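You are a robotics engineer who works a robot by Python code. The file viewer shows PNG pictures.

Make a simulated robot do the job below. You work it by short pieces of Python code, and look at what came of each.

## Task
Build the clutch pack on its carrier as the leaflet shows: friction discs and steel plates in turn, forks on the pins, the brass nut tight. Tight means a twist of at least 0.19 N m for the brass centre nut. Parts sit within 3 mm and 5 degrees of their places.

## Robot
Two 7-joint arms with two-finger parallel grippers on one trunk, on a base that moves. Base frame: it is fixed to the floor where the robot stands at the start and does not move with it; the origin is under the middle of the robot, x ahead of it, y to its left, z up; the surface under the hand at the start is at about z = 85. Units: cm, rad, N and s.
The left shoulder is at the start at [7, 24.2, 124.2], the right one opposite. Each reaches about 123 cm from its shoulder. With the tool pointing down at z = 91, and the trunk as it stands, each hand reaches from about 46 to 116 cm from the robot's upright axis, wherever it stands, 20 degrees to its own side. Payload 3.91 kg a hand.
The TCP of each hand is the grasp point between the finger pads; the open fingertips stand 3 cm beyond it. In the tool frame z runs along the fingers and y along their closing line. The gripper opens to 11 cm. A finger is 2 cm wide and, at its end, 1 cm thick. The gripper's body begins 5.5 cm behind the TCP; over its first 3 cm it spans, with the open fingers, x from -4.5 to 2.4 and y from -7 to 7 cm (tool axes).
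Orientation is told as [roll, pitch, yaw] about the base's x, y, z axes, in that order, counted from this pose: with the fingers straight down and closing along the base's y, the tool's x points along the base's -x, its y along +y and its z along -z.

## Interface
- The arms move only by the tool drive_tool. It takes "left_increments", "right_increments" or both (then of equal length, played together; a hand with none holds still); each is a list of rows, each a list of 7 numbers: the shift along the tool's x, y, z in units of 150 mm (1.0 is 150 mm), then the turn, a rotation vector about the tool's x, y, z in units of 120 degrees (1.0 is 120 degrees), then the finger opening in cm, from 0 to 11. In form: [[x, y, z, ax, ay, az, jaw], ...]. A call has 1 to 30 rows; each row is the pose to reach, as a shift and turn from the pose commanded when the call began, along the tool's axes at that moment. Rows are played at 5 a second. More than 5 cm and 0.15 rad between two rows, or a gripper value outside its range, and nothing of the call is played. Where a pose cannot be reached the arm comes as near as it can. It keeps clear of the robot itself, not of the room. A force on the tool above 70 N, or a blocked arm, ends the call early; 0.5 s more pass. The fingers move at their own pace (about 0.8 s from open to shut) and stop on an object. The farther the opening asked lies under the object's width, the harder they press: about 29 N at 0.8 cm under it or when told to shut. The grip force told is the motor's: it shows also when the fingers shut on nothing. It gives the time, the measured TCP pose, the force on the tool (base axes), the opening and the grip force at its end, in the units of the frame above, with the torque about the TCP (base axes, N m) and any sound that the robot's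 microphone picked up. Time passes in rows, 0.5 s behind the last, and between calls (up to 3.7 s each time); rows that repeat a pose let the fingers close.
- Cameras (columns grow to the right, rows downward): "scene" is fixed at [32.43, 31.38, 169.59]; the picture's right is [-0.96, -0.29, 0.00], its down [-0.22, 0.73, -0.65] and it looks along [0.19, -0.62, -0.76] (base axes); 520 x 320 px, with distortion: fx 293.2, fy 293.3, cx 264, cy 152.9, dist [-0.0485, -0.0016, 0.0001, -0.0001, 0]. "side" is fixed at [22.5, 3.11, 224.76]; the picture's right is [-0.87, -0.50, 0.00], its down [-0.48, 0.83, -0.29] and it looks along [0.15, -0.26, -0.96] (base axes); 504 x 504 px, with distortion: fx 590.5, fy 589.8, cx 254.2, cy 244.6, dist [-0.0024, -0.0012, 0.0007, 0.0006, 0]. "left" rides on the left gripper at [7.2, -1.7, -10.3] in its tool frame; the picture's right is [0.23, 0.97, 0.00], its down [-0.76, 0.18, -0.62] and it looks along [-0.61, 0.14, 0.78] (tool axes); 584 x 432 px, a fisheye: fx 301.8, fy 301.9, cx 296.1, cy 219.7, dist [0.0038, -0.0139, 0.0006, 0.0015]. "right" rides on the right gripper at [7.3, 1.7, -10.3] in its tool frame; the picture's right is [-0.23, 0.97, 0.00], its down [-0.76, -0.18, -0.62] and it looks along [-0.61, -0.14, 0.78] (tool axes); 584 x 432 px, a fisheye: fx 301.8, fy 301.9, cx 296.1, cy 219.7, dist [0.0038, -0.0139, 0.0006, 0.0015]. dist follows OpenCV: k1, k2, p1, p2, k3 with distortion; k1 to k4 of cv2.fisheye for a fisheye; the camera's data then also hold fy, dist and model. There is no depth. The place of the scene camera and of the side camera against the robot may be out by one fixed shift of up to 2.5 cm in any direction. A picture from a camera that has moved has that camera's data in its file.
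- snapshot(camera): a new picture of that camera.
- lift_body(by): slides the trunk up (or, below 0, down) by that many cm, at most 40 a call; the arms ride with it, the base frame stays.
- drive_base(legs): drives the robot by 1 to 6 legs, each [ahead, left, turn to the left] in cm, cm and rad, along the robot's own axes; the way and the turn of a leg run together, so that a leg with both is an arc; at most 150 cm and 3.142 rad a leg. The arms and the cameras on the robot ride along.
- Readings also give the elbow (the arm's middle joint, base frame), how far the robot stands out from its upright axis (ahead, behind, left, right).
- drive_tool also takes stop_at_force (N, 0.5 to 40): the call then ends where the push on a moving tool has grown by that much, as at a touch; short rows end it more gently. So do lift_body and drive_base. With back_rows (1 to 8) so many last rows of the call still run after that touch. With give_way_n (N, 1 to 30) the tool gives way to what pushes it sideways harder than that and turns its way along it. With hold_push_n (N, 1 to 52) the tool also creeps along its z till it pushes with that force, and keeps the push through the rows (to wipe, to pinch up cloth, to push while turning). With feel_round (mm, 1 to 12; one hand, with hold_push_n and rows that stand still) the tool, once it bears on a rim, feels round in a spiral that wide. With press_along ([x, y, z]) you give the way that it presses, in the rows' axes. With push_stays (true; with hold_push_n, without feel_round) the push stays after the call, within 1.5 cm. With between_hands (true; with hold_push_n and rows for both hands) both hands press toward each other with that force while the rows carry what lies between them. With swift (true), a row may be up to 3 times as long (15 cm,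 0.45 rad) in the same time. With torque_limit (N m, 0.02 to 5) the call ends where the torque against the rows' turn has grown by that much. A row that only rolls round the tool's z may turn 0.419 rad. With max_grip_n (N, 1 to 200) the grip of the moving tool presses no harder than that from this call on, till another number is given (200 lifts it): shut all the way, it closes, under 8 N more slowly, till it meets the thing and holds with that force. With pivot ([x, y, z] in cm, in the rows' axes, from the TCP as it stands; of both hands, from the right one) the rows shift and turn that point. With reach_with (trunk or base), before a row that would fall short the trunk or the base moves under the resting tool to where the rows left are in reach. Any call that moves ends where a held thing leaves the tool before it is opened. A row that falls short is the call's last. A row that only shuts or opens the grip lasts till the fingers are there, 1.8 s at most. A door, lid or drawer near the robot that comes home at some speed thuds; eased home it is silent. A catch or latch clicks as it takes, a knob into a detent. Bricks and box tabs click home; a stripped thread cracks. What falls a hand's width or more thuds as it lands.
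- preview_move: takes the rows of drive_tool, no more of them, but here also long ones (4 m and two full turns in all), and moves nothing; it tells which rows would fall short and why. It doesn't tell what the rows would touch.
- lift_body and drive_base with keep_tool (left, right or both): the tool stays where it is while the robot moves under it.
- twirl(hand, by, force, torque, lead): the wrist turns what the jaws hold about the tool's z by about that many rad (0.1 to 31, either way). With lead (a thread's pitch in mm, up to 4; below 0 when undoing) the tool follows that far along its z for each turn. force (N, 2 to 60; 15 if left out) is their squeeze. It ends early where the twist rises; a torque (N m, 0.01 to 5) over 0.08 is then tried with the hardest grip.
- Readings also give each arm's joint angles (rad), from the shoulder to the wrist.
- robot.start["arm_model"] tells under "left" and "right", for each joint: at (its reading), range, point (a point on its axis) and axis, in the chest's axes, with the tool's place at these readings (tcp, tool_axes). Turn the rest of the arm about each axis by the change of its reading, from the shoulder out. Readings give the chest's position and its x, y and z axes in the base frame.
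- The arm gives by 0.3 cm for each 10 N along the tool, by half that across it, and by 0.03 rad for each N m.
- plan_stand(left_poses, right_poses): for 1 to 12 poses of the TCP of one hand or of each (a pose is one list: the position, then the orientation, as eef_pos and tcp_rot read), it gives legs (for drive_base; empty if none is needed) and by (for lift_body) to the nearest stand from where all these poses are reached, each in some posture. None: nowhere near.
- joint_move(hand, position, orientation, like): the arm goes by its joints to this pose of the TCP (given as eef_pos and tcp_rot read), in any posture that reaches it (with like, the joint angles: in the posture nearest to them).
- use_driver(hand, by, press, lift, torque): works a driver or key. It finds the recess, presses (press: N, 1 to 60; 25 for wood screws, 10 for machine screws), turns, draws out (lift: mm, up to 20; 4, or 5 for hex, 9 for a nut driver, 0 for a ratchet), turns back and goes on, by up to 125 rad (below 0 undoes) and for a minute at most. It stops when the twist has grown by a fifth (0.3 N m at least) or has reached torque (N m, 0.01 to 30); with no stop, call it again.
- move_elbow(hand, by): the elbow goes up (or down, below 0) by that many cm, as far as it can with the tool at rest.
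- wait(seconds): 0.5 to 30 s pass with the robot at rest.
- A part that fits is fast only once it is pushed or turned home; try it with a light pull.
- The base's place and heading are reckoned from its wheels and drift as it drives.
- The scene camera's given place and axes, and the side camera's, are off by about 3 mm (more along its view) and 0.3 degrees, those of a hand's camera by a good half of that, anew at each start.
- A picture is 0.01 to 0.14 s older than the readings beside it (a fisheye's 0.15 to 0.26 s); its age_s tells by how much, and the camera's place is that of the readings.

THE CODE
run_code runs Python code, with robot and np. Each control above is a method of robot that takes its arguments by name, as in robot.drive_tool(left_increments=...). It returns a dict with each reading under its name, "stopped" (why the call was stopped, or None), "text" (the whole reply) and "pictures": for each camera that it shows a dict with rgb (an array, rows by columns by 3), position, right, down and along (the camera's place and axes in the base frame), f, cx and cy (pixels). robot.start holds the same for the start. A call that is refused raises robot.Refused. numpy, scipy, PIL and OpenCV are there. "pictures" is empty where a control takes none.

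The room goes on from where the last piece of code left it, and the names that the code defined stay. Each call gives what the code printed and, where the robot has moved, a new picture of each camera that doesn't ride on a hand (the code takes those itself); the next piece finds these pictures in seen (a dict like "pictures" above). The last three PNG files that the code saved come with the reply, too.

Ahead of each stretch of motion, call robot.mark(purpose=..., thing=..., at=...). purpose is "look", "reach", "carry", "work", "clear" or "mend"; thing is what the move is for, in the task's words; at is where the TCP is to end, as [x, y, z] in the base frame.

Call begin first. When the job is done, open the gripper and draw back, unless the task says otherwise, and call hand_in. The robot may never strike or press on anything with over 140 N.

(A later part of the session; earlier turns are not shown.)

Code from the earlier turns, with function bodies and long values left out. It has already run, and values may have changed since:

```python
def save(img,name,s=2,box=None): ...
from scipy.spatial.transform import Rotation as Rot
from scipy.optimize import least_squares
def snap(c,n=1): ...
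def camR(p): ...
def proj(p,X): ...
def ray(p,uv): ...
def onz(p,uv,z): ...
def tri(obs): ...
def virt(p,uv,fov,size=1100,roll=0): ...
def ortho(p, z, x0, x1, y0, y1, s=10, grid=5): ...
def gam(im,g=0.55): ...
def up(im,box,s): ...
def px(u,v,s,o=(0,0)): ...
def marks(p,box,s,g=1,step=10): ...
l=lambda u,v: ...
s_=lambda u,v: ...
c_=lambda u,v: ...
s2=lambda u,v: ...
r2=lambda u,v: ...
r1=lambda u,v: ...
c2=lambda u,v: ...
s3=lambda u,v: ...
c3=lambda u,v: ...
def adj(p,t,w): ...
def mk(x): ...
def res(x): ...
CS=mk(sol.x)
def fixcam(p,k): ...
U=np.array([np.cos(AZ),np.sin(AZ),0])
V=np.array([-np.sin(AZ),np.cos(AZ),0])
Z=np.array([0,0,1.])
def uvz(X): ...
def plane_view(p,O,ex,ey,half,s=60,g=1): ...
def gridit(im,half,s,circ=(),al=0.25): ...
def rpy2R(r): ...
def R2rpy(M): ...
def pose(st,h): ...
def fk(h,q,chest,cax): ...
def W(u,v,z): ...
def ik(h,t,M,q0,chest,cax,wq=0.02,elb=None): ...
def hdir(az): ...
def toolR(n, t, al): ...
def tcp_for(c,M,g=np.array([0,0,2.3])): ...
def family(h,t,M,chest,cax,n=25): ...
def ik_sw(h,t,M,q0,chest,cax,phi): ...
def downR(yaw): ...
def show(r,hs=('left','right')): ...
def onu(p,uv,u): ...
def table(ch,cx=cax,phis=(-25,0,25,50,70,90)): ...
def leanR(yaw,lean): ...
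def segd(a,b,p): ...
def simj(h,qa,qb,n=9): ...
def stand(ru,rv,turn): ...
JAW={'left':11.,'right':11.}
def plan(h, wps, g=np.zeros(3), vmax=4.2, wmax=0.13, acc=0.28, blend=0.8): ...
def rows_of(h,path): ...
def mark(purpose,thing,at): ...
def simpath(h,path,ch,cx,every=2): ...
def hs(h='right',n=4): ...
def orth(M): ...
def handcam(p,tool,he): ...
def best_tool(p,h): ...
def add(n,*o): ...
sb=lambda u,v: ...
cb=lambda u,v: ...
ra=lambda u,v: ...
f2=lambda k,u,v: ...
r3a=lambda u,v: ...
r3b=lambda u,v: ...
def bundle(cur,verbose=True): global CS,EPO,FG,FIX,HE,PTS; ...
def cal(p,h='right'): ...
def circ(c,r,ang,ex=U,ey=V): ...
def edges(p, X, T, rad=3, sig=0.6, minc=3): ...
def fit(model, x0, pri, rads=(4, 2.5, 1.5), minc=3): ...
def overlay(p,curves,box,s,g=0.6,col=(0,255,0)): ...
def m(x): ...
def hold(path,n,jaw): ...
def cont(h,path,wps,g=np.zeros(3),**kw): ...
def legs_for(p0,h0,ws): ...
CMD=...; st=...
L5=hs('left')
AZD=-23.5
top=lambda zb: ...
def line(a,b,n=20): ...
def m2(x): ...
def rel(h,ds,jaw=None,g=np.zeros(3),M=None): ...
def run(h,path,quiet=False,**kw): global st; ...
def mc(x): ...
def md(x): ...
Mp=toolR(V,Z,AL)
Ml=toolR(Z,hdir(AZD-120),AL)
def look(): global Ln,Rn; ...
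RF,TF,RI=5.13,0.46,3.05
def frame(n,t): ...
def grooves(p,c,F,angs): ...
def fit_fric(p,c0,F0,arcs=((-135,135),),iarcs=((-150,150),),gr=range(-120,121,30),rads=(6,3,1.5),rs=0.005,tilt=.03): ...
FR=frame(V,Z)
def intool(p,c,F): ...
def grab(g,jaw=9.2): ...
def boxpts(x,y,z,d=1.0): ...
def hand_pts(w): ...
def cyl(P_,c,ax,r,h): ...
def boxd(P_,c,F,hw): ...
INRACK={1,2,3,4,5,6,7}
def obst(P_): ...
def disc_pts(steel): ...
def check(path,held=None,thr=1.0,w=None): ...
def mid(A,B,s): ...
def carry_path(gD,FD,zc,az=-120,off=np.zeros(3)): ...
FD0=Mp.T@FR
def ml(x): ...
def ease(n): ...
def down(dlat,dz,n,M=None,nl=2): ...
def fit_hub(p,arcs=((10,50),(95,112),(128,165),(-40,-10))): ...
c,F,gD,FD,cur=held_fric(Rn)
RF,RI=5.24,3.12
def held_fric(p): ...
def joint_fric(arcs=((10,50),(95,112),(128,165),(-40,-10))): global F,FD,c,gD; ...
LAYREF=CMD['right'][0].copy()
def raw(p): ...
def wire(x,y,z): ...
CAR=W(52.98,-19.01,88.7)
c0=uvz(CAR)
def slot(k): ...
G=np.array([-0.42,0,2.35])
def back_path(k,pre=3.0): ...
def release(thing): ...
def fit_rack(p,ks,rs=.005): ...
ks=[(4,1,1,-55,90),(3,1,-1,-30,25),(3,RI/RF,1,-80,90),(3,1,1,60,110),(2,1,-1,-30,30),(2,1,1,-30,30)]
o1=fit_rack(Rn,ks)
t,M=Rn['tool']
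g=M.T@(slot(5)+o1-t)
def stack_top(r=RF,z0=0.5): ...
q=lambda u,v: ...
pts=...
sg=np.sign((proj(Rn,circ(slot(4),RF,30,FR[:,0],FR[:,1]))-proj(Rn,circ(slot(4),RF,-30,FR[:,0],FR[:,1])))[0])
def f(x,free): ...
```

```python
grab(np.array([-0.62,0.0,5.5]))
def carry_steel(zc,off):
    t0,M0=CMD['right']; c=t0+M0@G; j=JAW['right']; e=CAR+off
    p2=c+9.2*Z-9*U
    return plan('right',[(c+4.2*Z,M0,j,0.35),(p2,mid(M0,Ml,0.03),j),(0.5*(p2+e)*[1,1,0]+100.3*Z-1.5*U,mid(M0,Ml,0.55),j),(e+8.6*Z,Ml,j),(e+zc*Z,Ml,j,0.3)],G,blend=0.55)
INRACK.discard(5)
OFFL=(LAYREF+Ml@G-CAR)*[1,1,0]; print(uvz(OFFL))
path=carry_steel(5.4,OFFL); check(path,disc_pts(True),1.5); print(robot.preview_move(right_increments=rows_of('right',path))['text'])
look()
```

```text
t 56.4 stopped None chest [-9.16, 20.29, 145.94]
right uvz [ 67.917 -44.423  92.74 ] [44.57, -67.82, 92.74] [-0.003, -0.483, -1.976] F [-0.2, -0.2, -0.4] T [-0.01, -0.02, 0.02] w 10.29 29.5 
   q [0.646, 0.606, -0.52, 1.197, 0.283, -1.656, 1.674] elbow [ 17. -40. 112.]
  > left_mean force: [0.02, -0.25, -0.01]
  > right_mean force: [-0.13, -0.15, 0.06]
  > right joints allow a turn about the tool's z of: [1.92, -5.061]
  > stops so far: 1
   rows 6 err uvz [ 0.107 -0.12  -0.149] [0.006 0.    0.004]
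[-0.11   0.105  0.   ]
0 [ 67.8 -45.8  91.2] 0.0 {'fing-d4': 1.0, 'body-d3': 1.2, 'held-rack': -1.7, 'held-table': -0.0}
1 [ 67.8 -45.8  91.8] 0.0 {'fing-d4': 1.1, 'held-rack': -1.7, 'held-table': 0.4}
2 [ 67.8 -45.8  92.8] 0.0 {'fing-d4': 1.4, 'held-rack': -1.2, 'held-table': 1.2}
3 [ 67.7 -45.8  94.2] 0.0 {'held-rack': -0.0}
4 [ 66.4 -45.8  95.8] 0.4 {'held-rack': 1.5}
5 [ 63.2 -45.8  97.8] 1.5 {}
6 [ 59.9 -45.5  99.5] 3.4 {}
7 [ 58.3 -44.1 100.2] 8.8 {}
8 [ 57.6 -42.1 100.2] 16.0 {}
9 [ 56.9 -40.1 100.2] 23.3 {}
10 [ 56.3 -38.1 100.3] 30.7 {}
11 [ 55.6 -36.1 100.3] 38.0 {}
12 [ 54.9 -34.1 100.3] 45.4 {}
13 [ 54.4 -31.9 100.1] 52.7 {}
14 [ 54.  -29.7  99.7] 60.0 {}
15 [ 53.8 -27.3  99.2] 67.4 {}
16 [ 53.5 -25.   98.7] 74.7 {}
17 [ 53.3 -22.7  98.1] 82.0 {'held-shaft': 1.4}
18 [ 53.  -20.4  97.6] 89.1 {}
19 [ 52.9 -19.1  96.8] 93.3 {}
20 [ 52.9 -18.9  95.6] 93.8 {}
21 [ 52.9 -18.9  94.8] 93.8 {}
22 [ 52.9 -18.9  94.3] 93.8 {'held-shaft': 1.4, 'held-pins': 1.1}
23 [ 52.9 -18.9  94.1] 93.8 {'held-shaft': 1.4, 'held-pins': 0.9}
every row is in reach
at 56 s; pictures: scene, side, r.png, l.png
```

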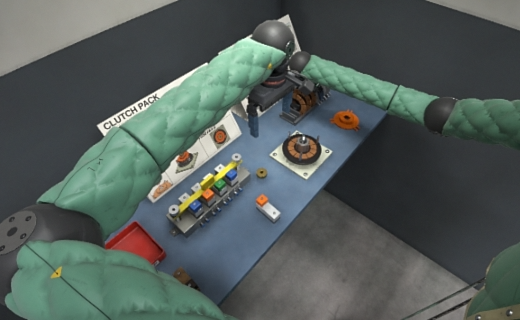

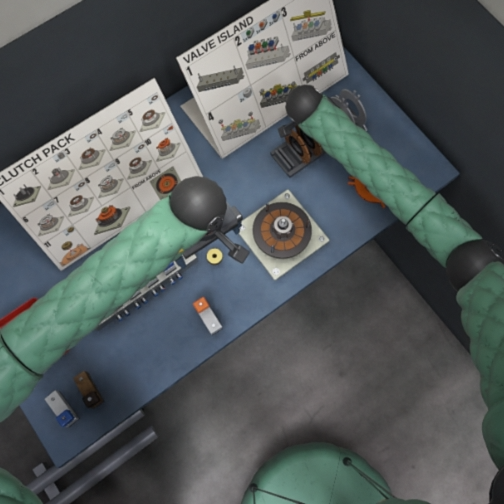

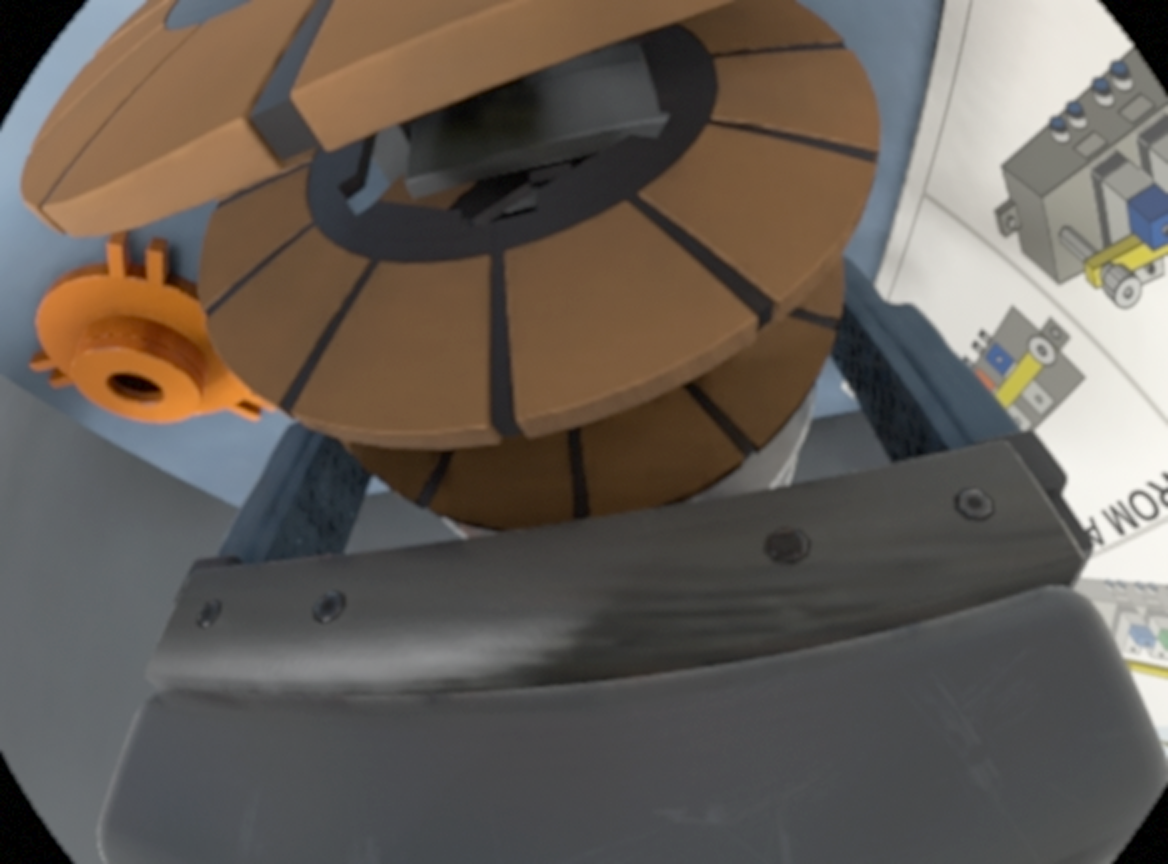

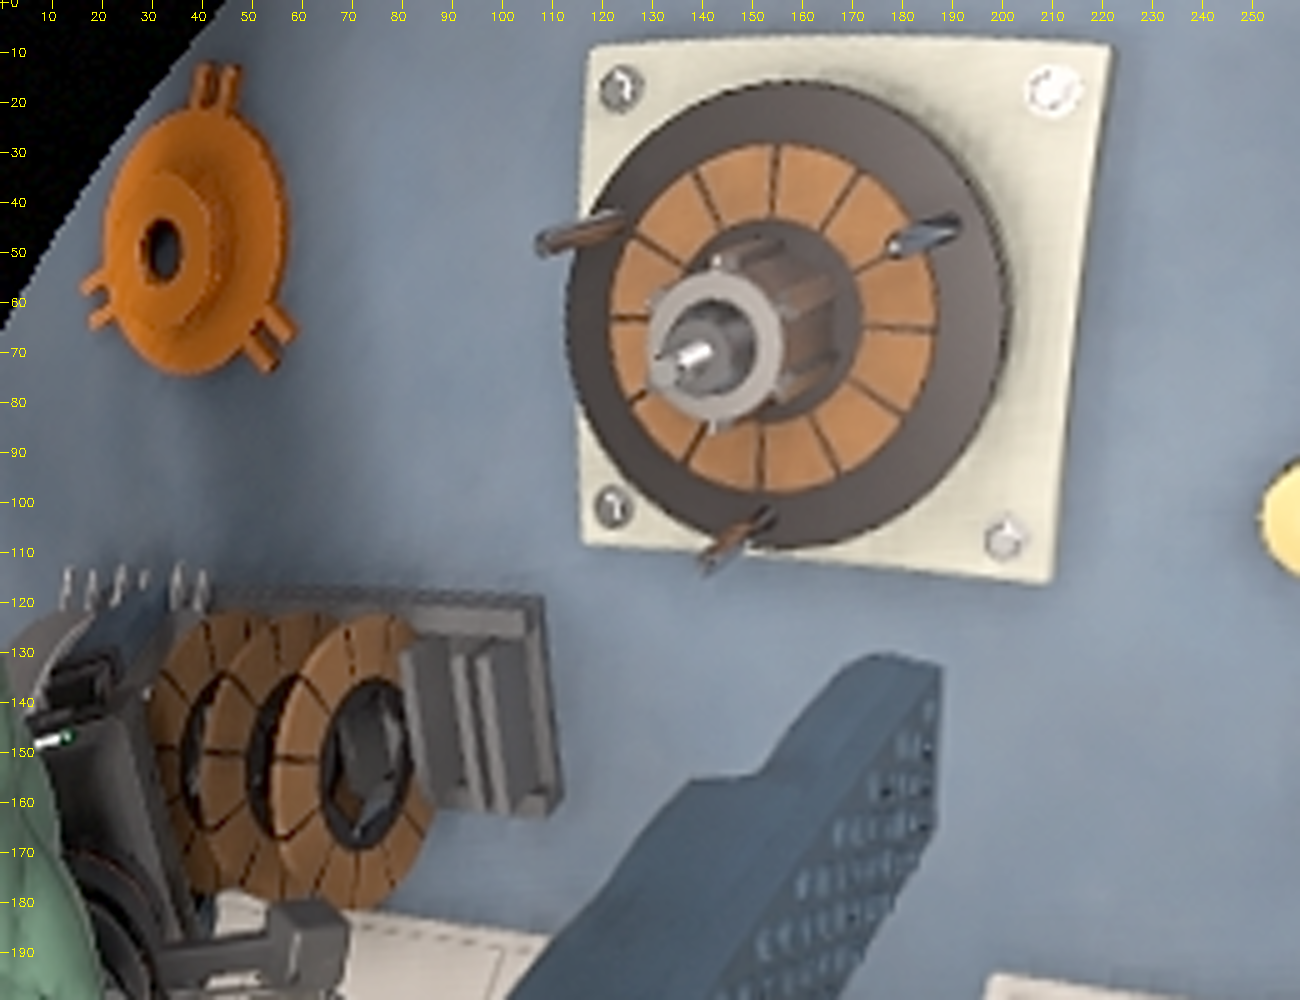

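```python
def carry_steel(zc,off):
    t0,M0=CMD['right']; c=t0+M0@G; j=JAW['right']; e=CAR+off
    p2=c+9.4*Z-9*U
    return plan('right',[(c+4.2*Z,M0,j,0.35),(p2,mid(M0,Ml,0.03),j,0.8),(0.5*(p2+e)*[1,1,0]+100.6*Z-1.5*U,mid(M0,Ml,0.58),j),(e+8.9*Z,Ml,j),(e+zc*Z,Ml,j,0.3)],G,blend=0.55)
mark('carry','first steel plate',tcp_for(CAR+1.4*Z,Ml,G))
run('right',carry_steel(5.3,OFFL))
look(); R15=Rn
t,M=Rn['tool']
save(np.hstack([gridit(plane_view(p,t+M@G+.15*Z,-V,U,8,45,0.8),8,45,(2.65,5.2)) for p in (Rn,Ln)]),'a.png',1)
```

```text
t 62.0 stopped None chest [-9.47, 20.55, 145.91]
right uvz [ 52.045 -20.585  95.44 ] [39.52, -39.63, 95.44] [-0.002, 1.085, -2.504] F [-0.2, 0.1, -2.1] T [-0.05, 0.02, 0.01] w 10.29 28.9 
   q [0.098, 0.182, 0.286, 1.73, 1.196, -1.517, 1.936] elbow [ -4. -20.  94.]
  > right joints allow a turn about the tool's z of: [1.222, -4.887]
  > stops so far: 1
   rows 25 err uvz [ 0.113 -0.054 -0.034] [ 0.002 -0.002  0.002]
at 62 s; pictures: scene, side, r.png, l.png, a.png
```

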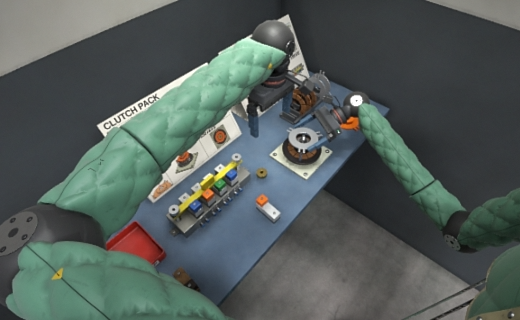

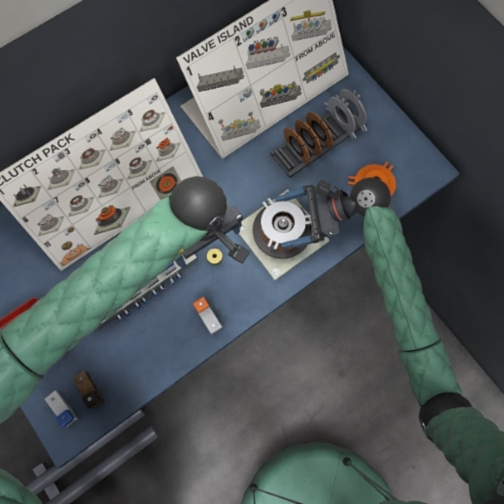

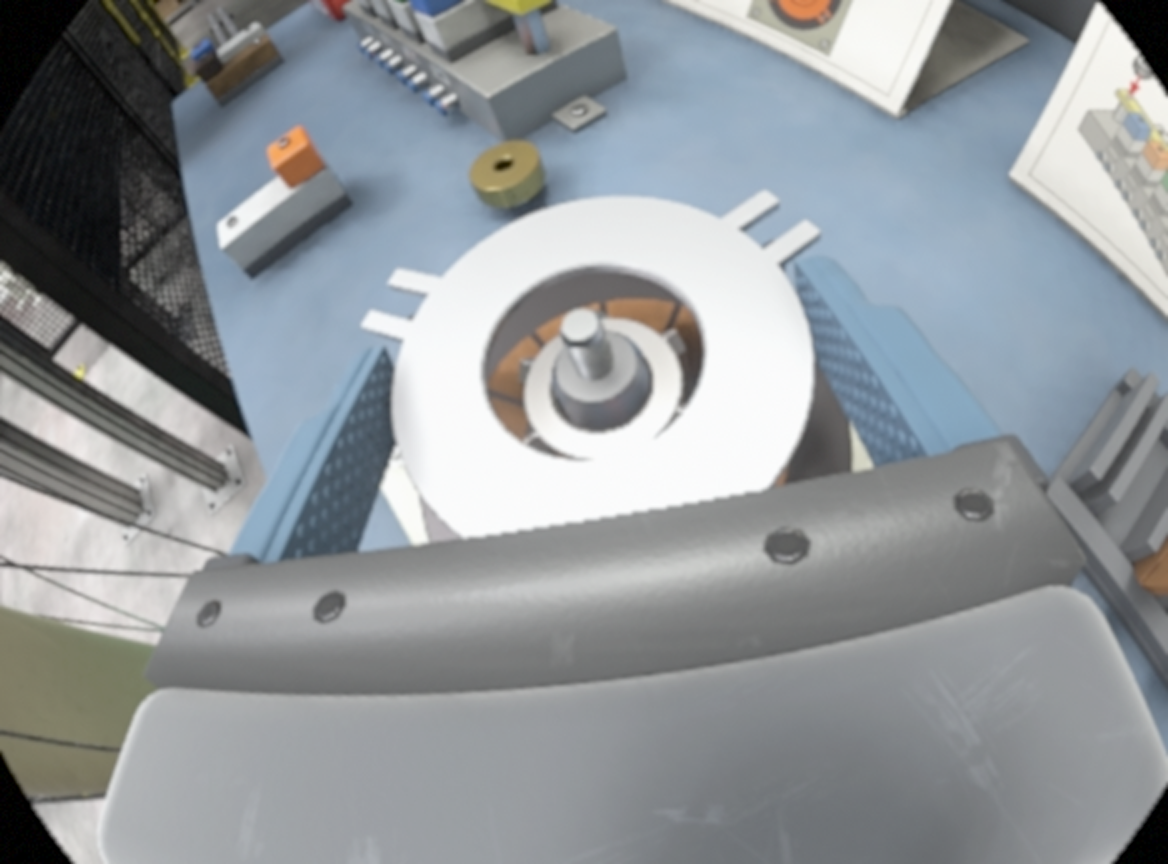

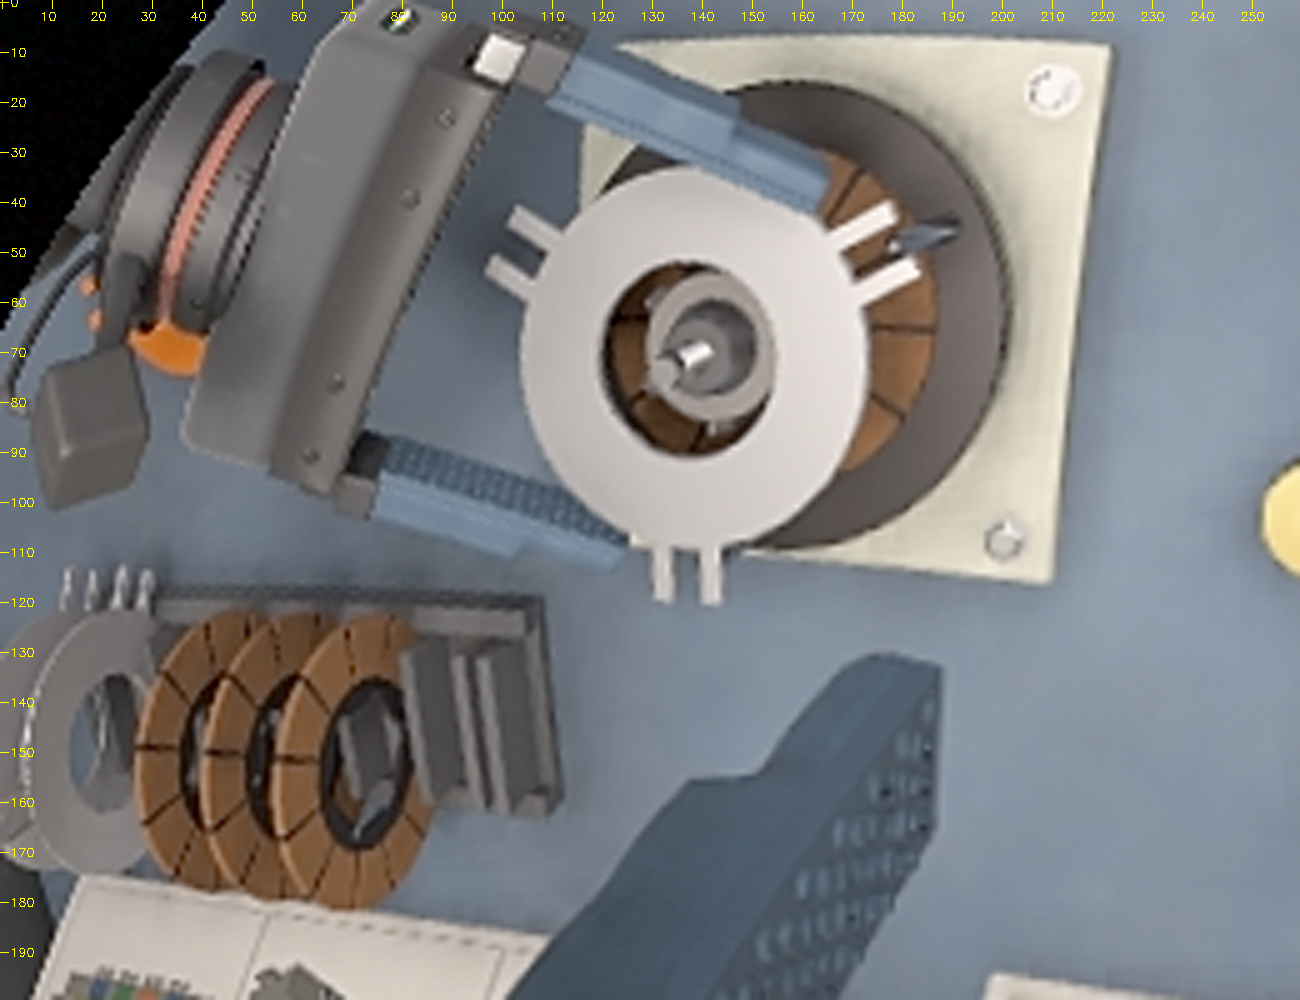

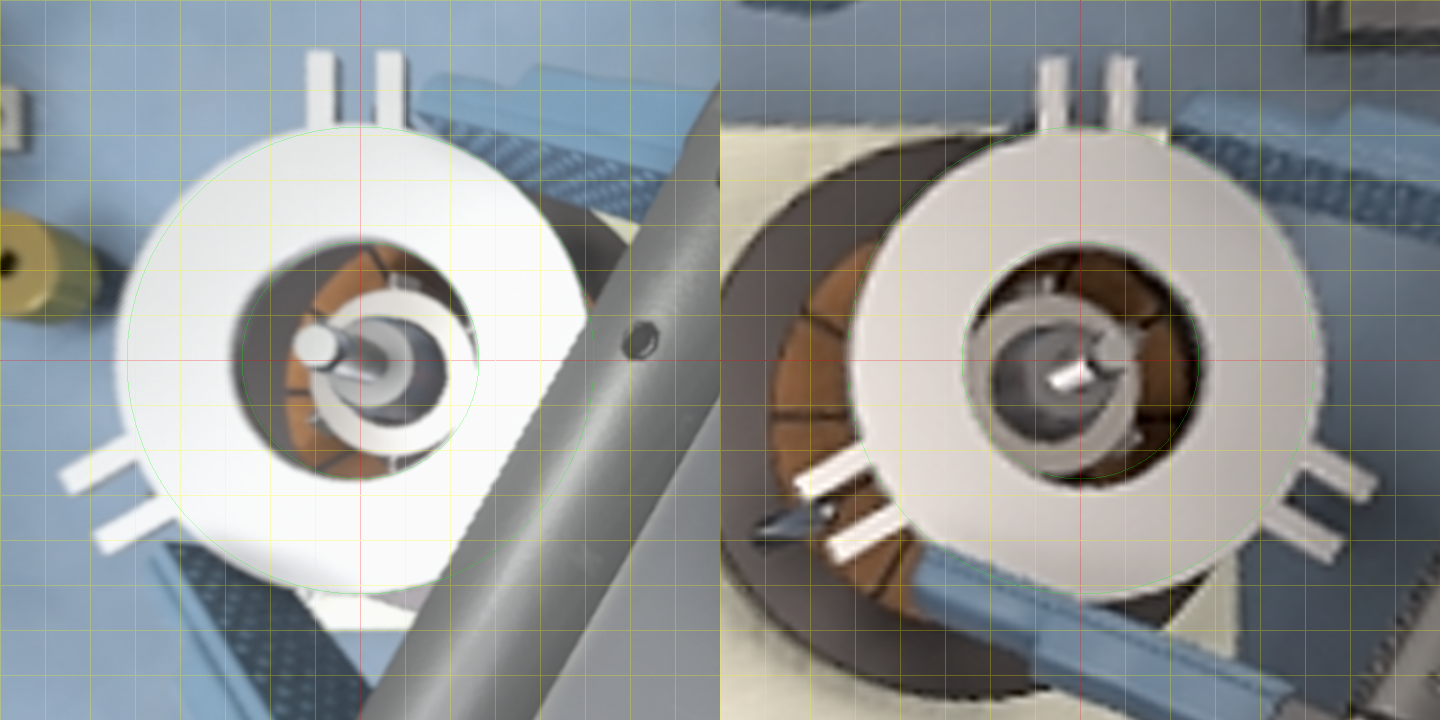

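```python
def plate_curves(cc,F,r,arcs,forks):
    o=[circ(cc,r,np.r_[a:b:3],F[:,0],F[:,1]) for a,b in arcs]
    for a in forks:
        Fk=F@Rot.from_euler('z',a,degrees=True).as_matrix()
        for y in (-1.07,-.47,.47,1.07): o.append(line(cc+Fk@[5.55,y,0],cc+Fk@[6.6,y,0],5))
    return o
def fit_plate(p,c_,F0,arcs,forks,tilt,zs=.4,r=5.25,rads=(5,3,1.5)):
    pf=lambda x:(c_+x[:3],F0@Rot.from_rotvec(x[3:6]).as_matrix())
    m=lambda x:[(p,X) for X in plate_curves(*pf(x),r,arcs,forks)]
    x=fit(m,np.zeros(6),[.4,.4,zs,tilt,tilt,.05],rads); return pf(x)+([X for _,X in m(x)],)
def reg_left():
    m=lambda x:[(Ln,line(W(x[0]+a,x[1]+b,85.93),W(x[0]+a2,x[1]+b2,85.93))) for a,b,a2,b2 in ((-8,8.5,8,8.5),(-8.5,-2,-8.5,8),(8.5,2,8.5,8))]
    return fit(m,c0[:2],[.3,.3],(3,1.5))
def fit_hub(p,arcs):
    mm=lambda x:[(p,circ(W(*x[:3]),x[3],np.r_[a:b:4])) for a,b in arcs]+[(p,circ(W(x[0],x[1],x[2]+2.9),x[4],np.r_[0:360:15])),(p,circ(W(x[0],x[1],x[2]+1.1),x[5],np.r_[150:380:10]))]
    x=fit(mm,[c0[0],c0[1],92.48,2.1,.42,1.06],[.3,.3,.03,.03,.03,.03],(4,2,1.5)); return x,[X for _,X in mm(x)]
def joint_steel(arcs=((10,50),(95,112),(128,165),(-40,-10))):
    global c,F
    t,M=Rn['tool']
    c,F,cur=fit_plate(Rn,t+M@G+.15*Z,M@FD0,((137,225),(-65,-48),(48,65)),(120,240),.1); intool(Rn,c-.15*Z,F)
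    xh,cur2=fit_hub(Rn,arcs)
    cl,Fl,curl=fit_plate(Ln,c,F,((-55,-15),(15,70),(135,225)),(0,120,240),.002,rads=(3,2,1.5))
    xr=reg_left()+LOFF
    Rr=adj(Rn,CAR+3.78*Z-W(*xh[:3]),[0,0,0]); Lr=adj(Ln,CAR-W(xr[0],xr[1],CAR[2]),[0,0,0])
    X,e=tri([(Rr,proj(Rn,c)),(Lr,proj(Ln,cl))]); o=uvz(X-.15*Z-CAR)
    az=lambda F:np.degrees(np.arctan2(F[:,0]@V,F[:,0]@U)).round(2)
    print('PLATE rel carrier',o,e,' right only',uvz(c-W(*xh[:3]))+[0,0,3.63],'left only',uvz(cl)-[xr[0],xr[1],CAR[2]+.15],'az',az(F),az(Fl),'n',uvz(F[:,2]))
    save(np.hstack([overlay(Rn,cur+cur2,(175,85,415,285),3,0.8),overlay(Ln,curl,(90,25,190,125),6,0.8)]),'a.png',1); return o
# tie the base plate's edges to the hub and the pins in an unobstructed left picture
_L=Ln; Ln=dict(CS['L5'],rgb=L5['rgb']); xr0=reg_left()
print('stud',uvz(onz(Ln,px(265,152,2),95.39)))
for uv in ((541,247),(895,247),(705,567)):
    d=uvz(onz(Ln,px(*uv,5),93.05)-CAR); print('pin',d,np.hypot(*d[:2]),np.degrees(np.arctan2(d[1],d[0])))
Ln=_L; xr1=reg_left()
xlh=fit(lambda x:[(Ln,circ(W(*x[:3]),x[3],np.r_[a:b:5])) for a,b in ((10,50),(-45,-10),(-110,-85),(-170,-130))],[c0[0],c0[1],92.48,2.08],[.3,.3,.002,.01],(3,1.5))
LOFF=xlh[:2]-xr1; print(LOFF)
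o=joint_steel()
```

```text
fit [ 52.999 -19.062] sd [0.012 0.011] n 60 med px 0.23
stud [ 53.105 -19.038  95.39 ]
pin [-3.114 -5.335  4.35 ] 6.177322687323743 -120.26844670824153
pin [-3.14   5.317  4.35 ] 6.174750260843056 120.56243146481609
pin [ 6.102 -0.035  4.35 ] 6.101957141895225 -0.32513987920508935
fit [ 52.84  -18.967] sd [0.009 0.011] n 60 med px 0.08
fit [ 52.863 -19.094  92.48    2.089] sd [0.013 0.018 0.002 0.008] n 28 med px 0.08
[ 0.024 -0.128]
fit [ 0.11   0.089 -0.013 -0.02   0.006  0.007] sd [0.008 0.006 0.019 0.003 0.004 0.002] n 82 med px 0.09
centre [ 53.076 -18.843  93.94 ] in tool [-0.366 -0.006  2.481] turn vs nominal grip (deg, t/y/n) [-1.133  0.347  0.38 ]
fit [ 53.016 -18.807  92.466   2.118   0.447   1.064] sd [0.007 0.018 0.027 0.005 0.005 0.006] n 79 med px 0.2
fit [-0.284 -0.06   0.249  0.002 -0.001 -0.012] sd [0.007 0.029 0.05  0.002 0.002 0.001] n 123 med px 0.11
fit [ 52.84  -18.967] sd [0.009 0.011] n 60 med px 0.08
PLATE rel carrier [ 0.046 -0.04   5.256] [array([-0.2,  0.2]), array([-0. ,  0.1])]  right only [ 0.06  -0.036  5.254] left only [-0.024  0.083  5.489] az -119.52 -120.18 n [ 0.014 -0.019  1.   ]
at 62 s; pictures: a.png
```

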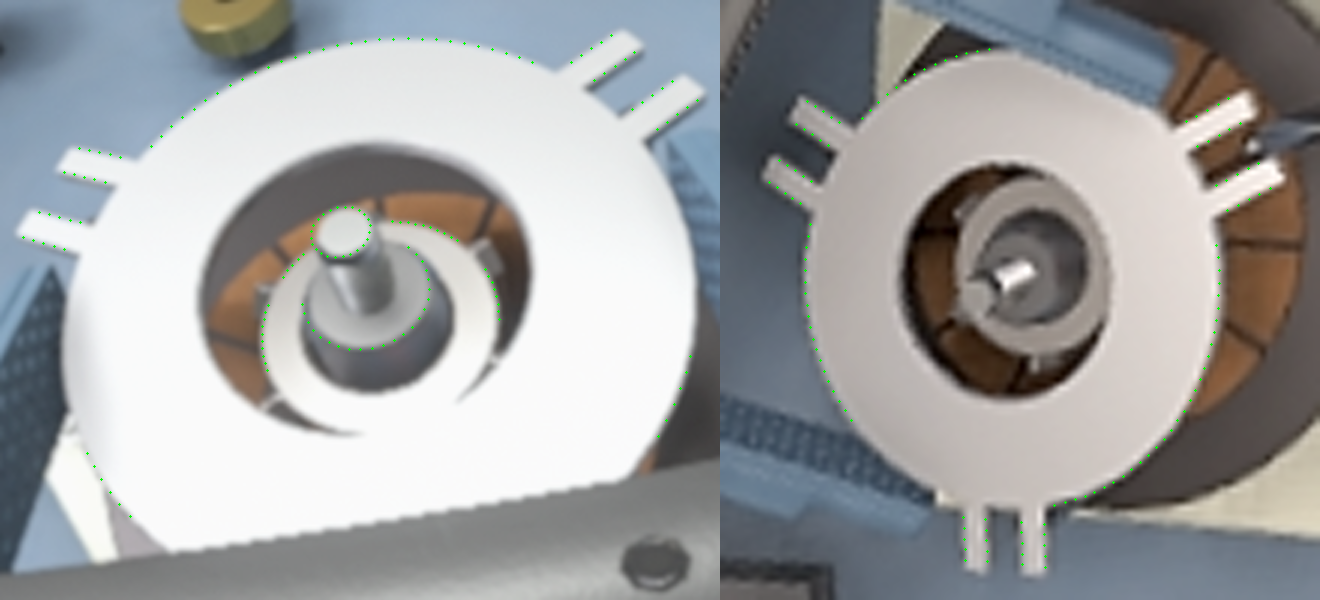

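```python
run('right',down(W(-0.01,0.06,0),3.85,12),stop_at_force=6)
look()
o=joint_steel(((10,50),(130,170),(190,230),(310,350)))
```

```text
t 64.7 stopped None chest [-9.47, 20.57, 145.91]
right uvz [ 51.884 -20.665  91.67 ] [39.34, -39.64, 91.67] [-0.006, 1.086, -2.509] F [0.4, -0.7, -1.3] T [0.03, 0.09, -0.03] w 10.29 29.8 
   q [0.086, 0.173, 0.283, 1.672, 1.196, -1.485, 1.871] elbow [ -4. -20.  93.]
  > right joints allow a turn about the tool's z of: [1.222, -4.887]
  > stops so far: 1
   rows 12 err uvz [-0.038 -0.195  0.046] [ 0.005 -0.001  0.001]
fit [ 0.101  0.095  0.022 -0.005 -0.004 -0.001] sd [0.007 0.006 0.017 0.003 0.004 0.002] n 77 med px 0.18
centre [ 52.903 -18.898  90.238] in tool [-0.337 -0.017  2.462] turn vs nominal grip (deg, t/y/n) [-0.295 -0.236 -0.045]
fit [ 52.935 -18.923  92.486   2.094   0.405   1.025] sd [0.005 0.017 0.017 0.005 0.003 0.005] n 77 med px 0.12
fit [-0.075 -0.051  0.031  0.001 -0.    -0.001] sd [0.007 0.027 0.052 0.002 0.002 0.001] n 122 med px 0.1
fit [ 52.844 -18.966] sd [0.009 0.011] n 60 med px 0.07
PLATE rel carrier [-0.005  0.07   1.463] [array([ 0.2, -0.2]), array([ 0. , -0.1])]  right only [-0.033  0.025  1.531] left only [-0.014  0.118  1.569] az -119.98 -120.06 n [ 0.007 -0.004  1.   ]
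at 65 s; pictures: scene, side, r.png, l.png, a.png
```

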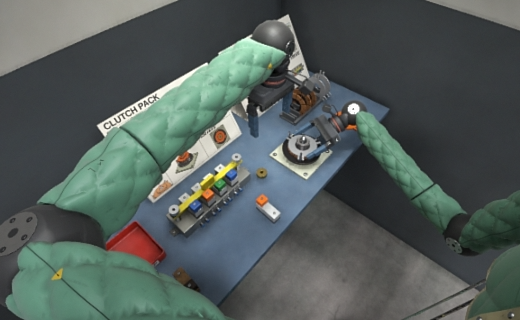

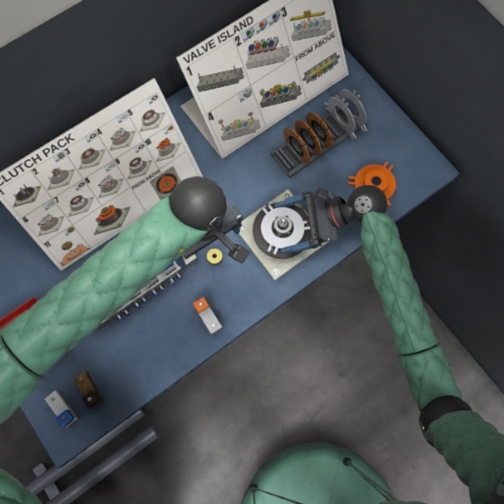

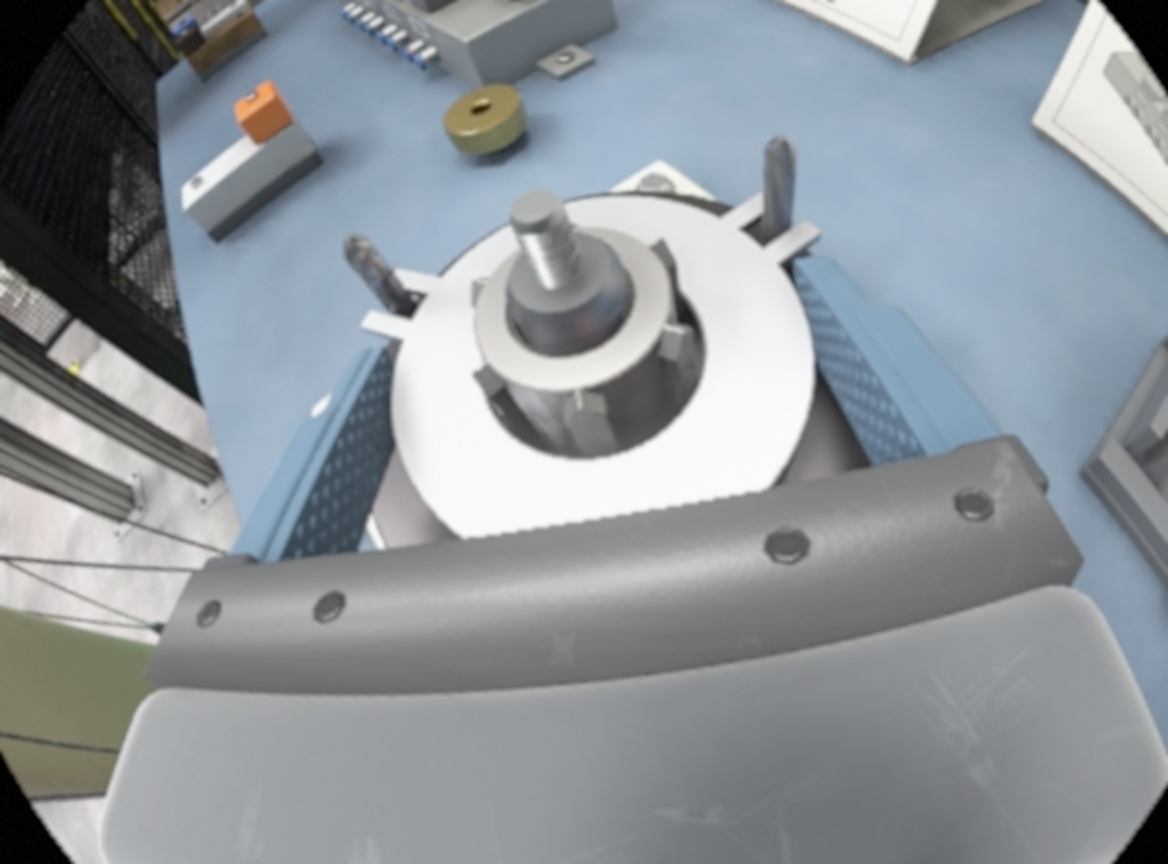

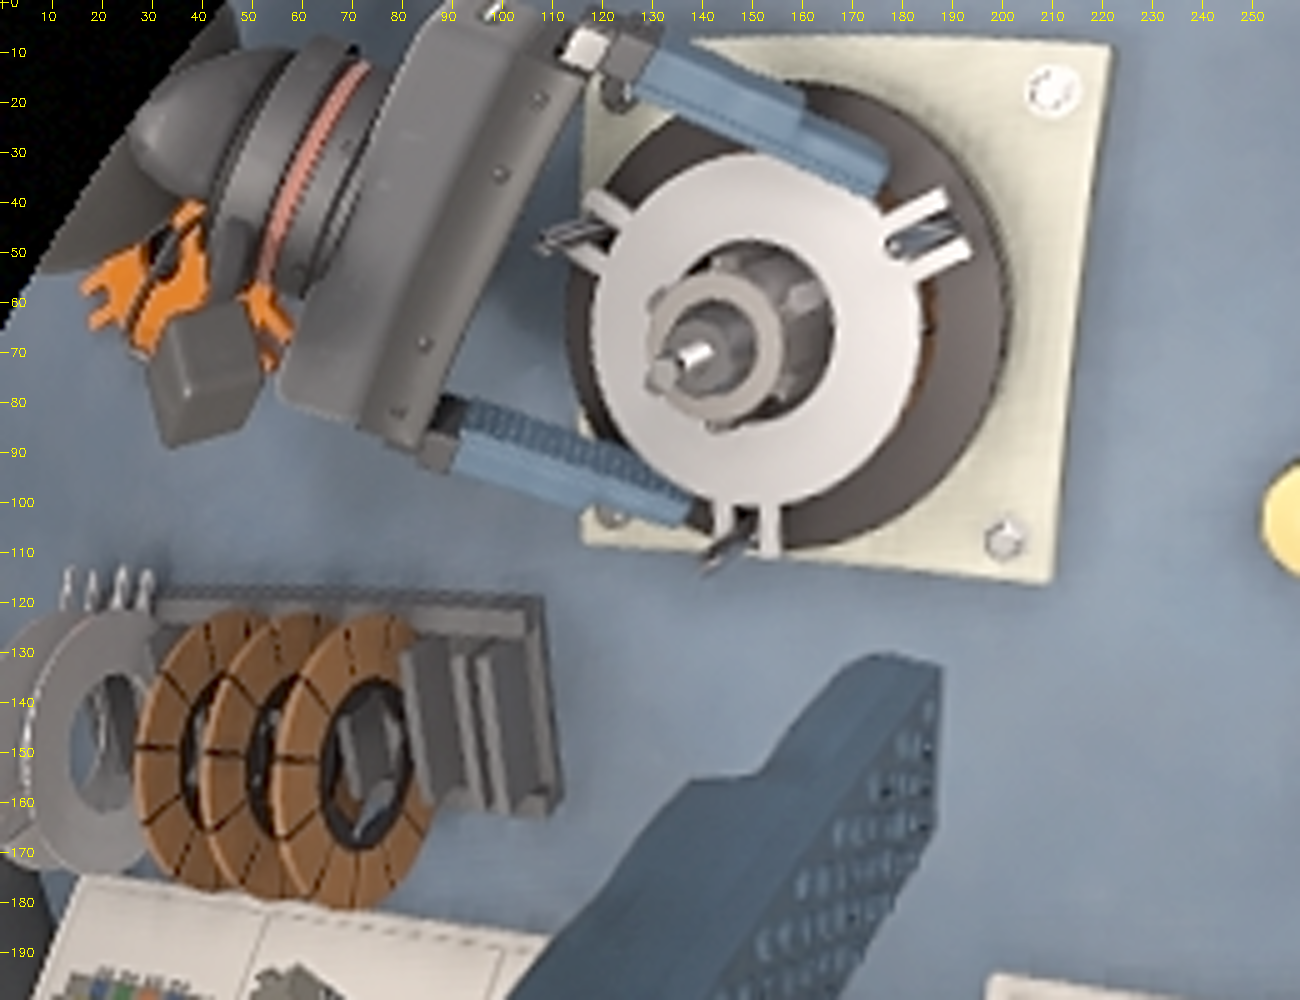

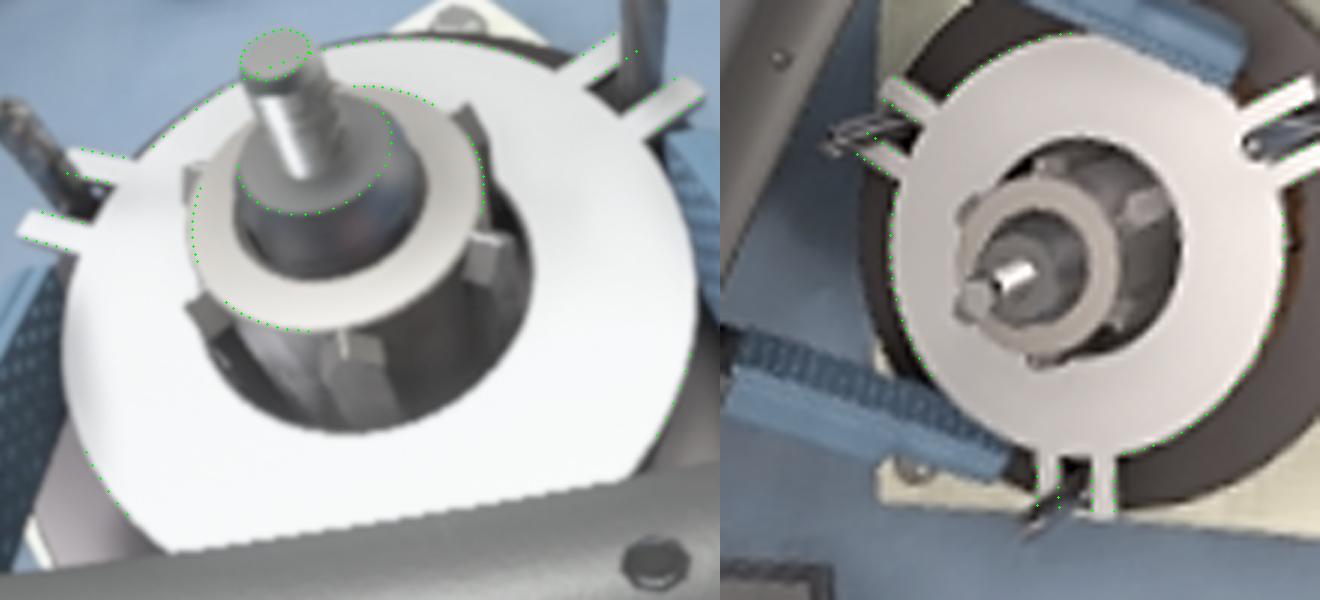

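```python
def PICK(k): return W(67.86-0.012*(k-1),-31.33-3.6*(k-1),91.0)
def back_path(k):
    t0,M0=CMD['right']; g0=t0+M0@G; p=PICK(k); tdir=hdir(AZD-120)
    up_=g0*[1,1,0]+(CAR[2]+6.7)*Z+1.2*tdir; hi=p-(9.3 if k>4 else 7.5)*Mp[:,2]
    return plan('right',[(g0+1.2*Z,M0,11,0.4),(up_,M0,11,0.7),(0.5*(up_+hi)*[1,1,0]+(101 if k>4 else 99.8)*Z-1.0*U,mid(M0,Mp,0.55),11),(hi,Mp,11),(p-2*Mp[:,2],Mp,11,0.55),(p,Mp,11,0.35)],G,blend=0.55)
def minclear(path,held=None,skip=()):
    P0_=[CMD['right']+(JAW['right'],)]+list(path); worst={}
    for i,(a,b) in enumerate(zip(P0_[:-1],P0_[1:])):
        for s in (0.5,1):
            t=a[0]*(1-s)+b[0]*s; M=orth(a[1]*(1-s)+b[1]*s); hp=hand_pts(10.25 if held is not None else b[2])
            if held is not None: hp['held']=held
            for k,P_ in hp.items():
                for o,d in obst(P_@M.T+t).items():
                    n=k+'-'+o
                    if n not in skip and d.min()<min(1.5,worst.get(n,(9,))[0]): worst[n]=(round(float(d.min()),2),i)
    print(len(path),worst); pv=robot.preview_move(right_increments=rows_of('right',path))['text']; assert 'every row' in pv,pv
    return min([v[0] for v in worst.values()]+[9])
STACK=0.75
path=back_path(2); assert minclear(path)>0.25
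release('first steel plate')
mark('reach','second friction disc',path[-1][0])
run('right',path); look()
RF,RI,TF=5.22,3.108,0.42
def rack_fric():
    t,M=Rn['tool']
    c,F,cur=fit_fric(Rn,t+M@G,FR,arcs=((-135,-105),(-65,-45),(45,65),(105,135)),gr=(-120,-90,-60,60,90,120)); return intool(Rn,c,F)
g,_=rack_fric()
```

```text
23 {'fing-flange': (0.76, 0), 'fing-stack': (0.25, 0), 'fing-pins': (1.39, 0), 'body-pins': (0.93, 0), 'fing-d2': (0.41, 22)}
Traceback (most recent call last):
  File "code55", line 20, in <module>
    path=back_path(2); assert minclear(path)>0.25
                              ^^^^^^^^^^^^^^^^^^^
AssertionError
at 65 s; pictures: scene, side
```

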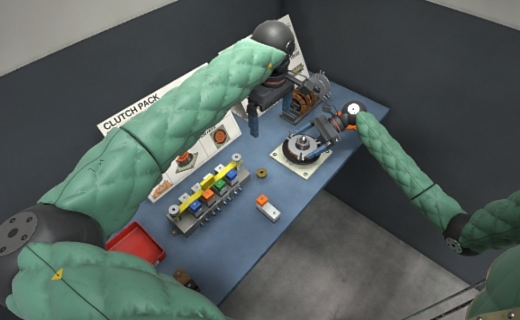

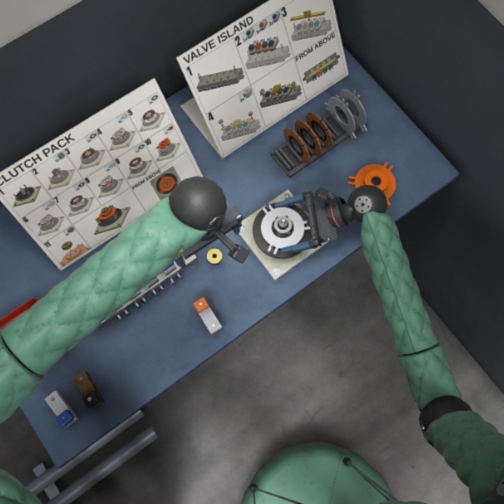

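```python
RF,RI,TF=5.22,3.108,0.42
def rack_fric():
    t,M=Rn['tool']
    c,F,cur=fit_fric(Rn,t+M@G,FR,arcs=((-135,-105),(-65,-45),(45,65),(105,135)),gr=(-120,-90,-60,60,90,120)); return intool(Rn,c,F)
release('first steel plate')
mark('reach','second friction disc',path[-1][0])
run('right',path); look()
g,_=rack_fric()
```

```text
opened to 10.99 None
t 70.2 stopped None chest [-9.15, 20.33, 146.04]
right uvz [ 67.875 -33.569  92.87 ] [48.86, -57.85, 92.87] [-0.001, -0.484, -1.98] F [0.1, -0.2, -0.6] T [-0.03, 0.0, 0.01] w 10.99 0.0 
   q [0.651, 0.541, -0.604, 1.285, 0.276, -1.752, 1.805] elbow [ 18. -36. 110.]
  > right joints allow a turn about the tool's z of: [1.92, -5.236]
  > stops so far: 1
   rows 23 err uvz [ 0.027 -0.113 -0.008] [ 0.005 -0.001  0.   ]
fit [-0.248 -0.073 -0.136 -0.003  0.     5.22   3.114] sd [0.01  0.003 0.015 0.002 0.003 0.005 0.004] n 108 med px 0.1
grooves [ 0.2  0.2  0.3 -0.1 -0.2 -0.2]
centre [ 67.816 -35.161  90.695] in tool [-0.425 -0.073  2.632] turn vs nominal grip (deg, t/y/n) [-0.082 -0.237  0.03 ]
at 70 s; pictures: scene, side, r.png, l.png
```

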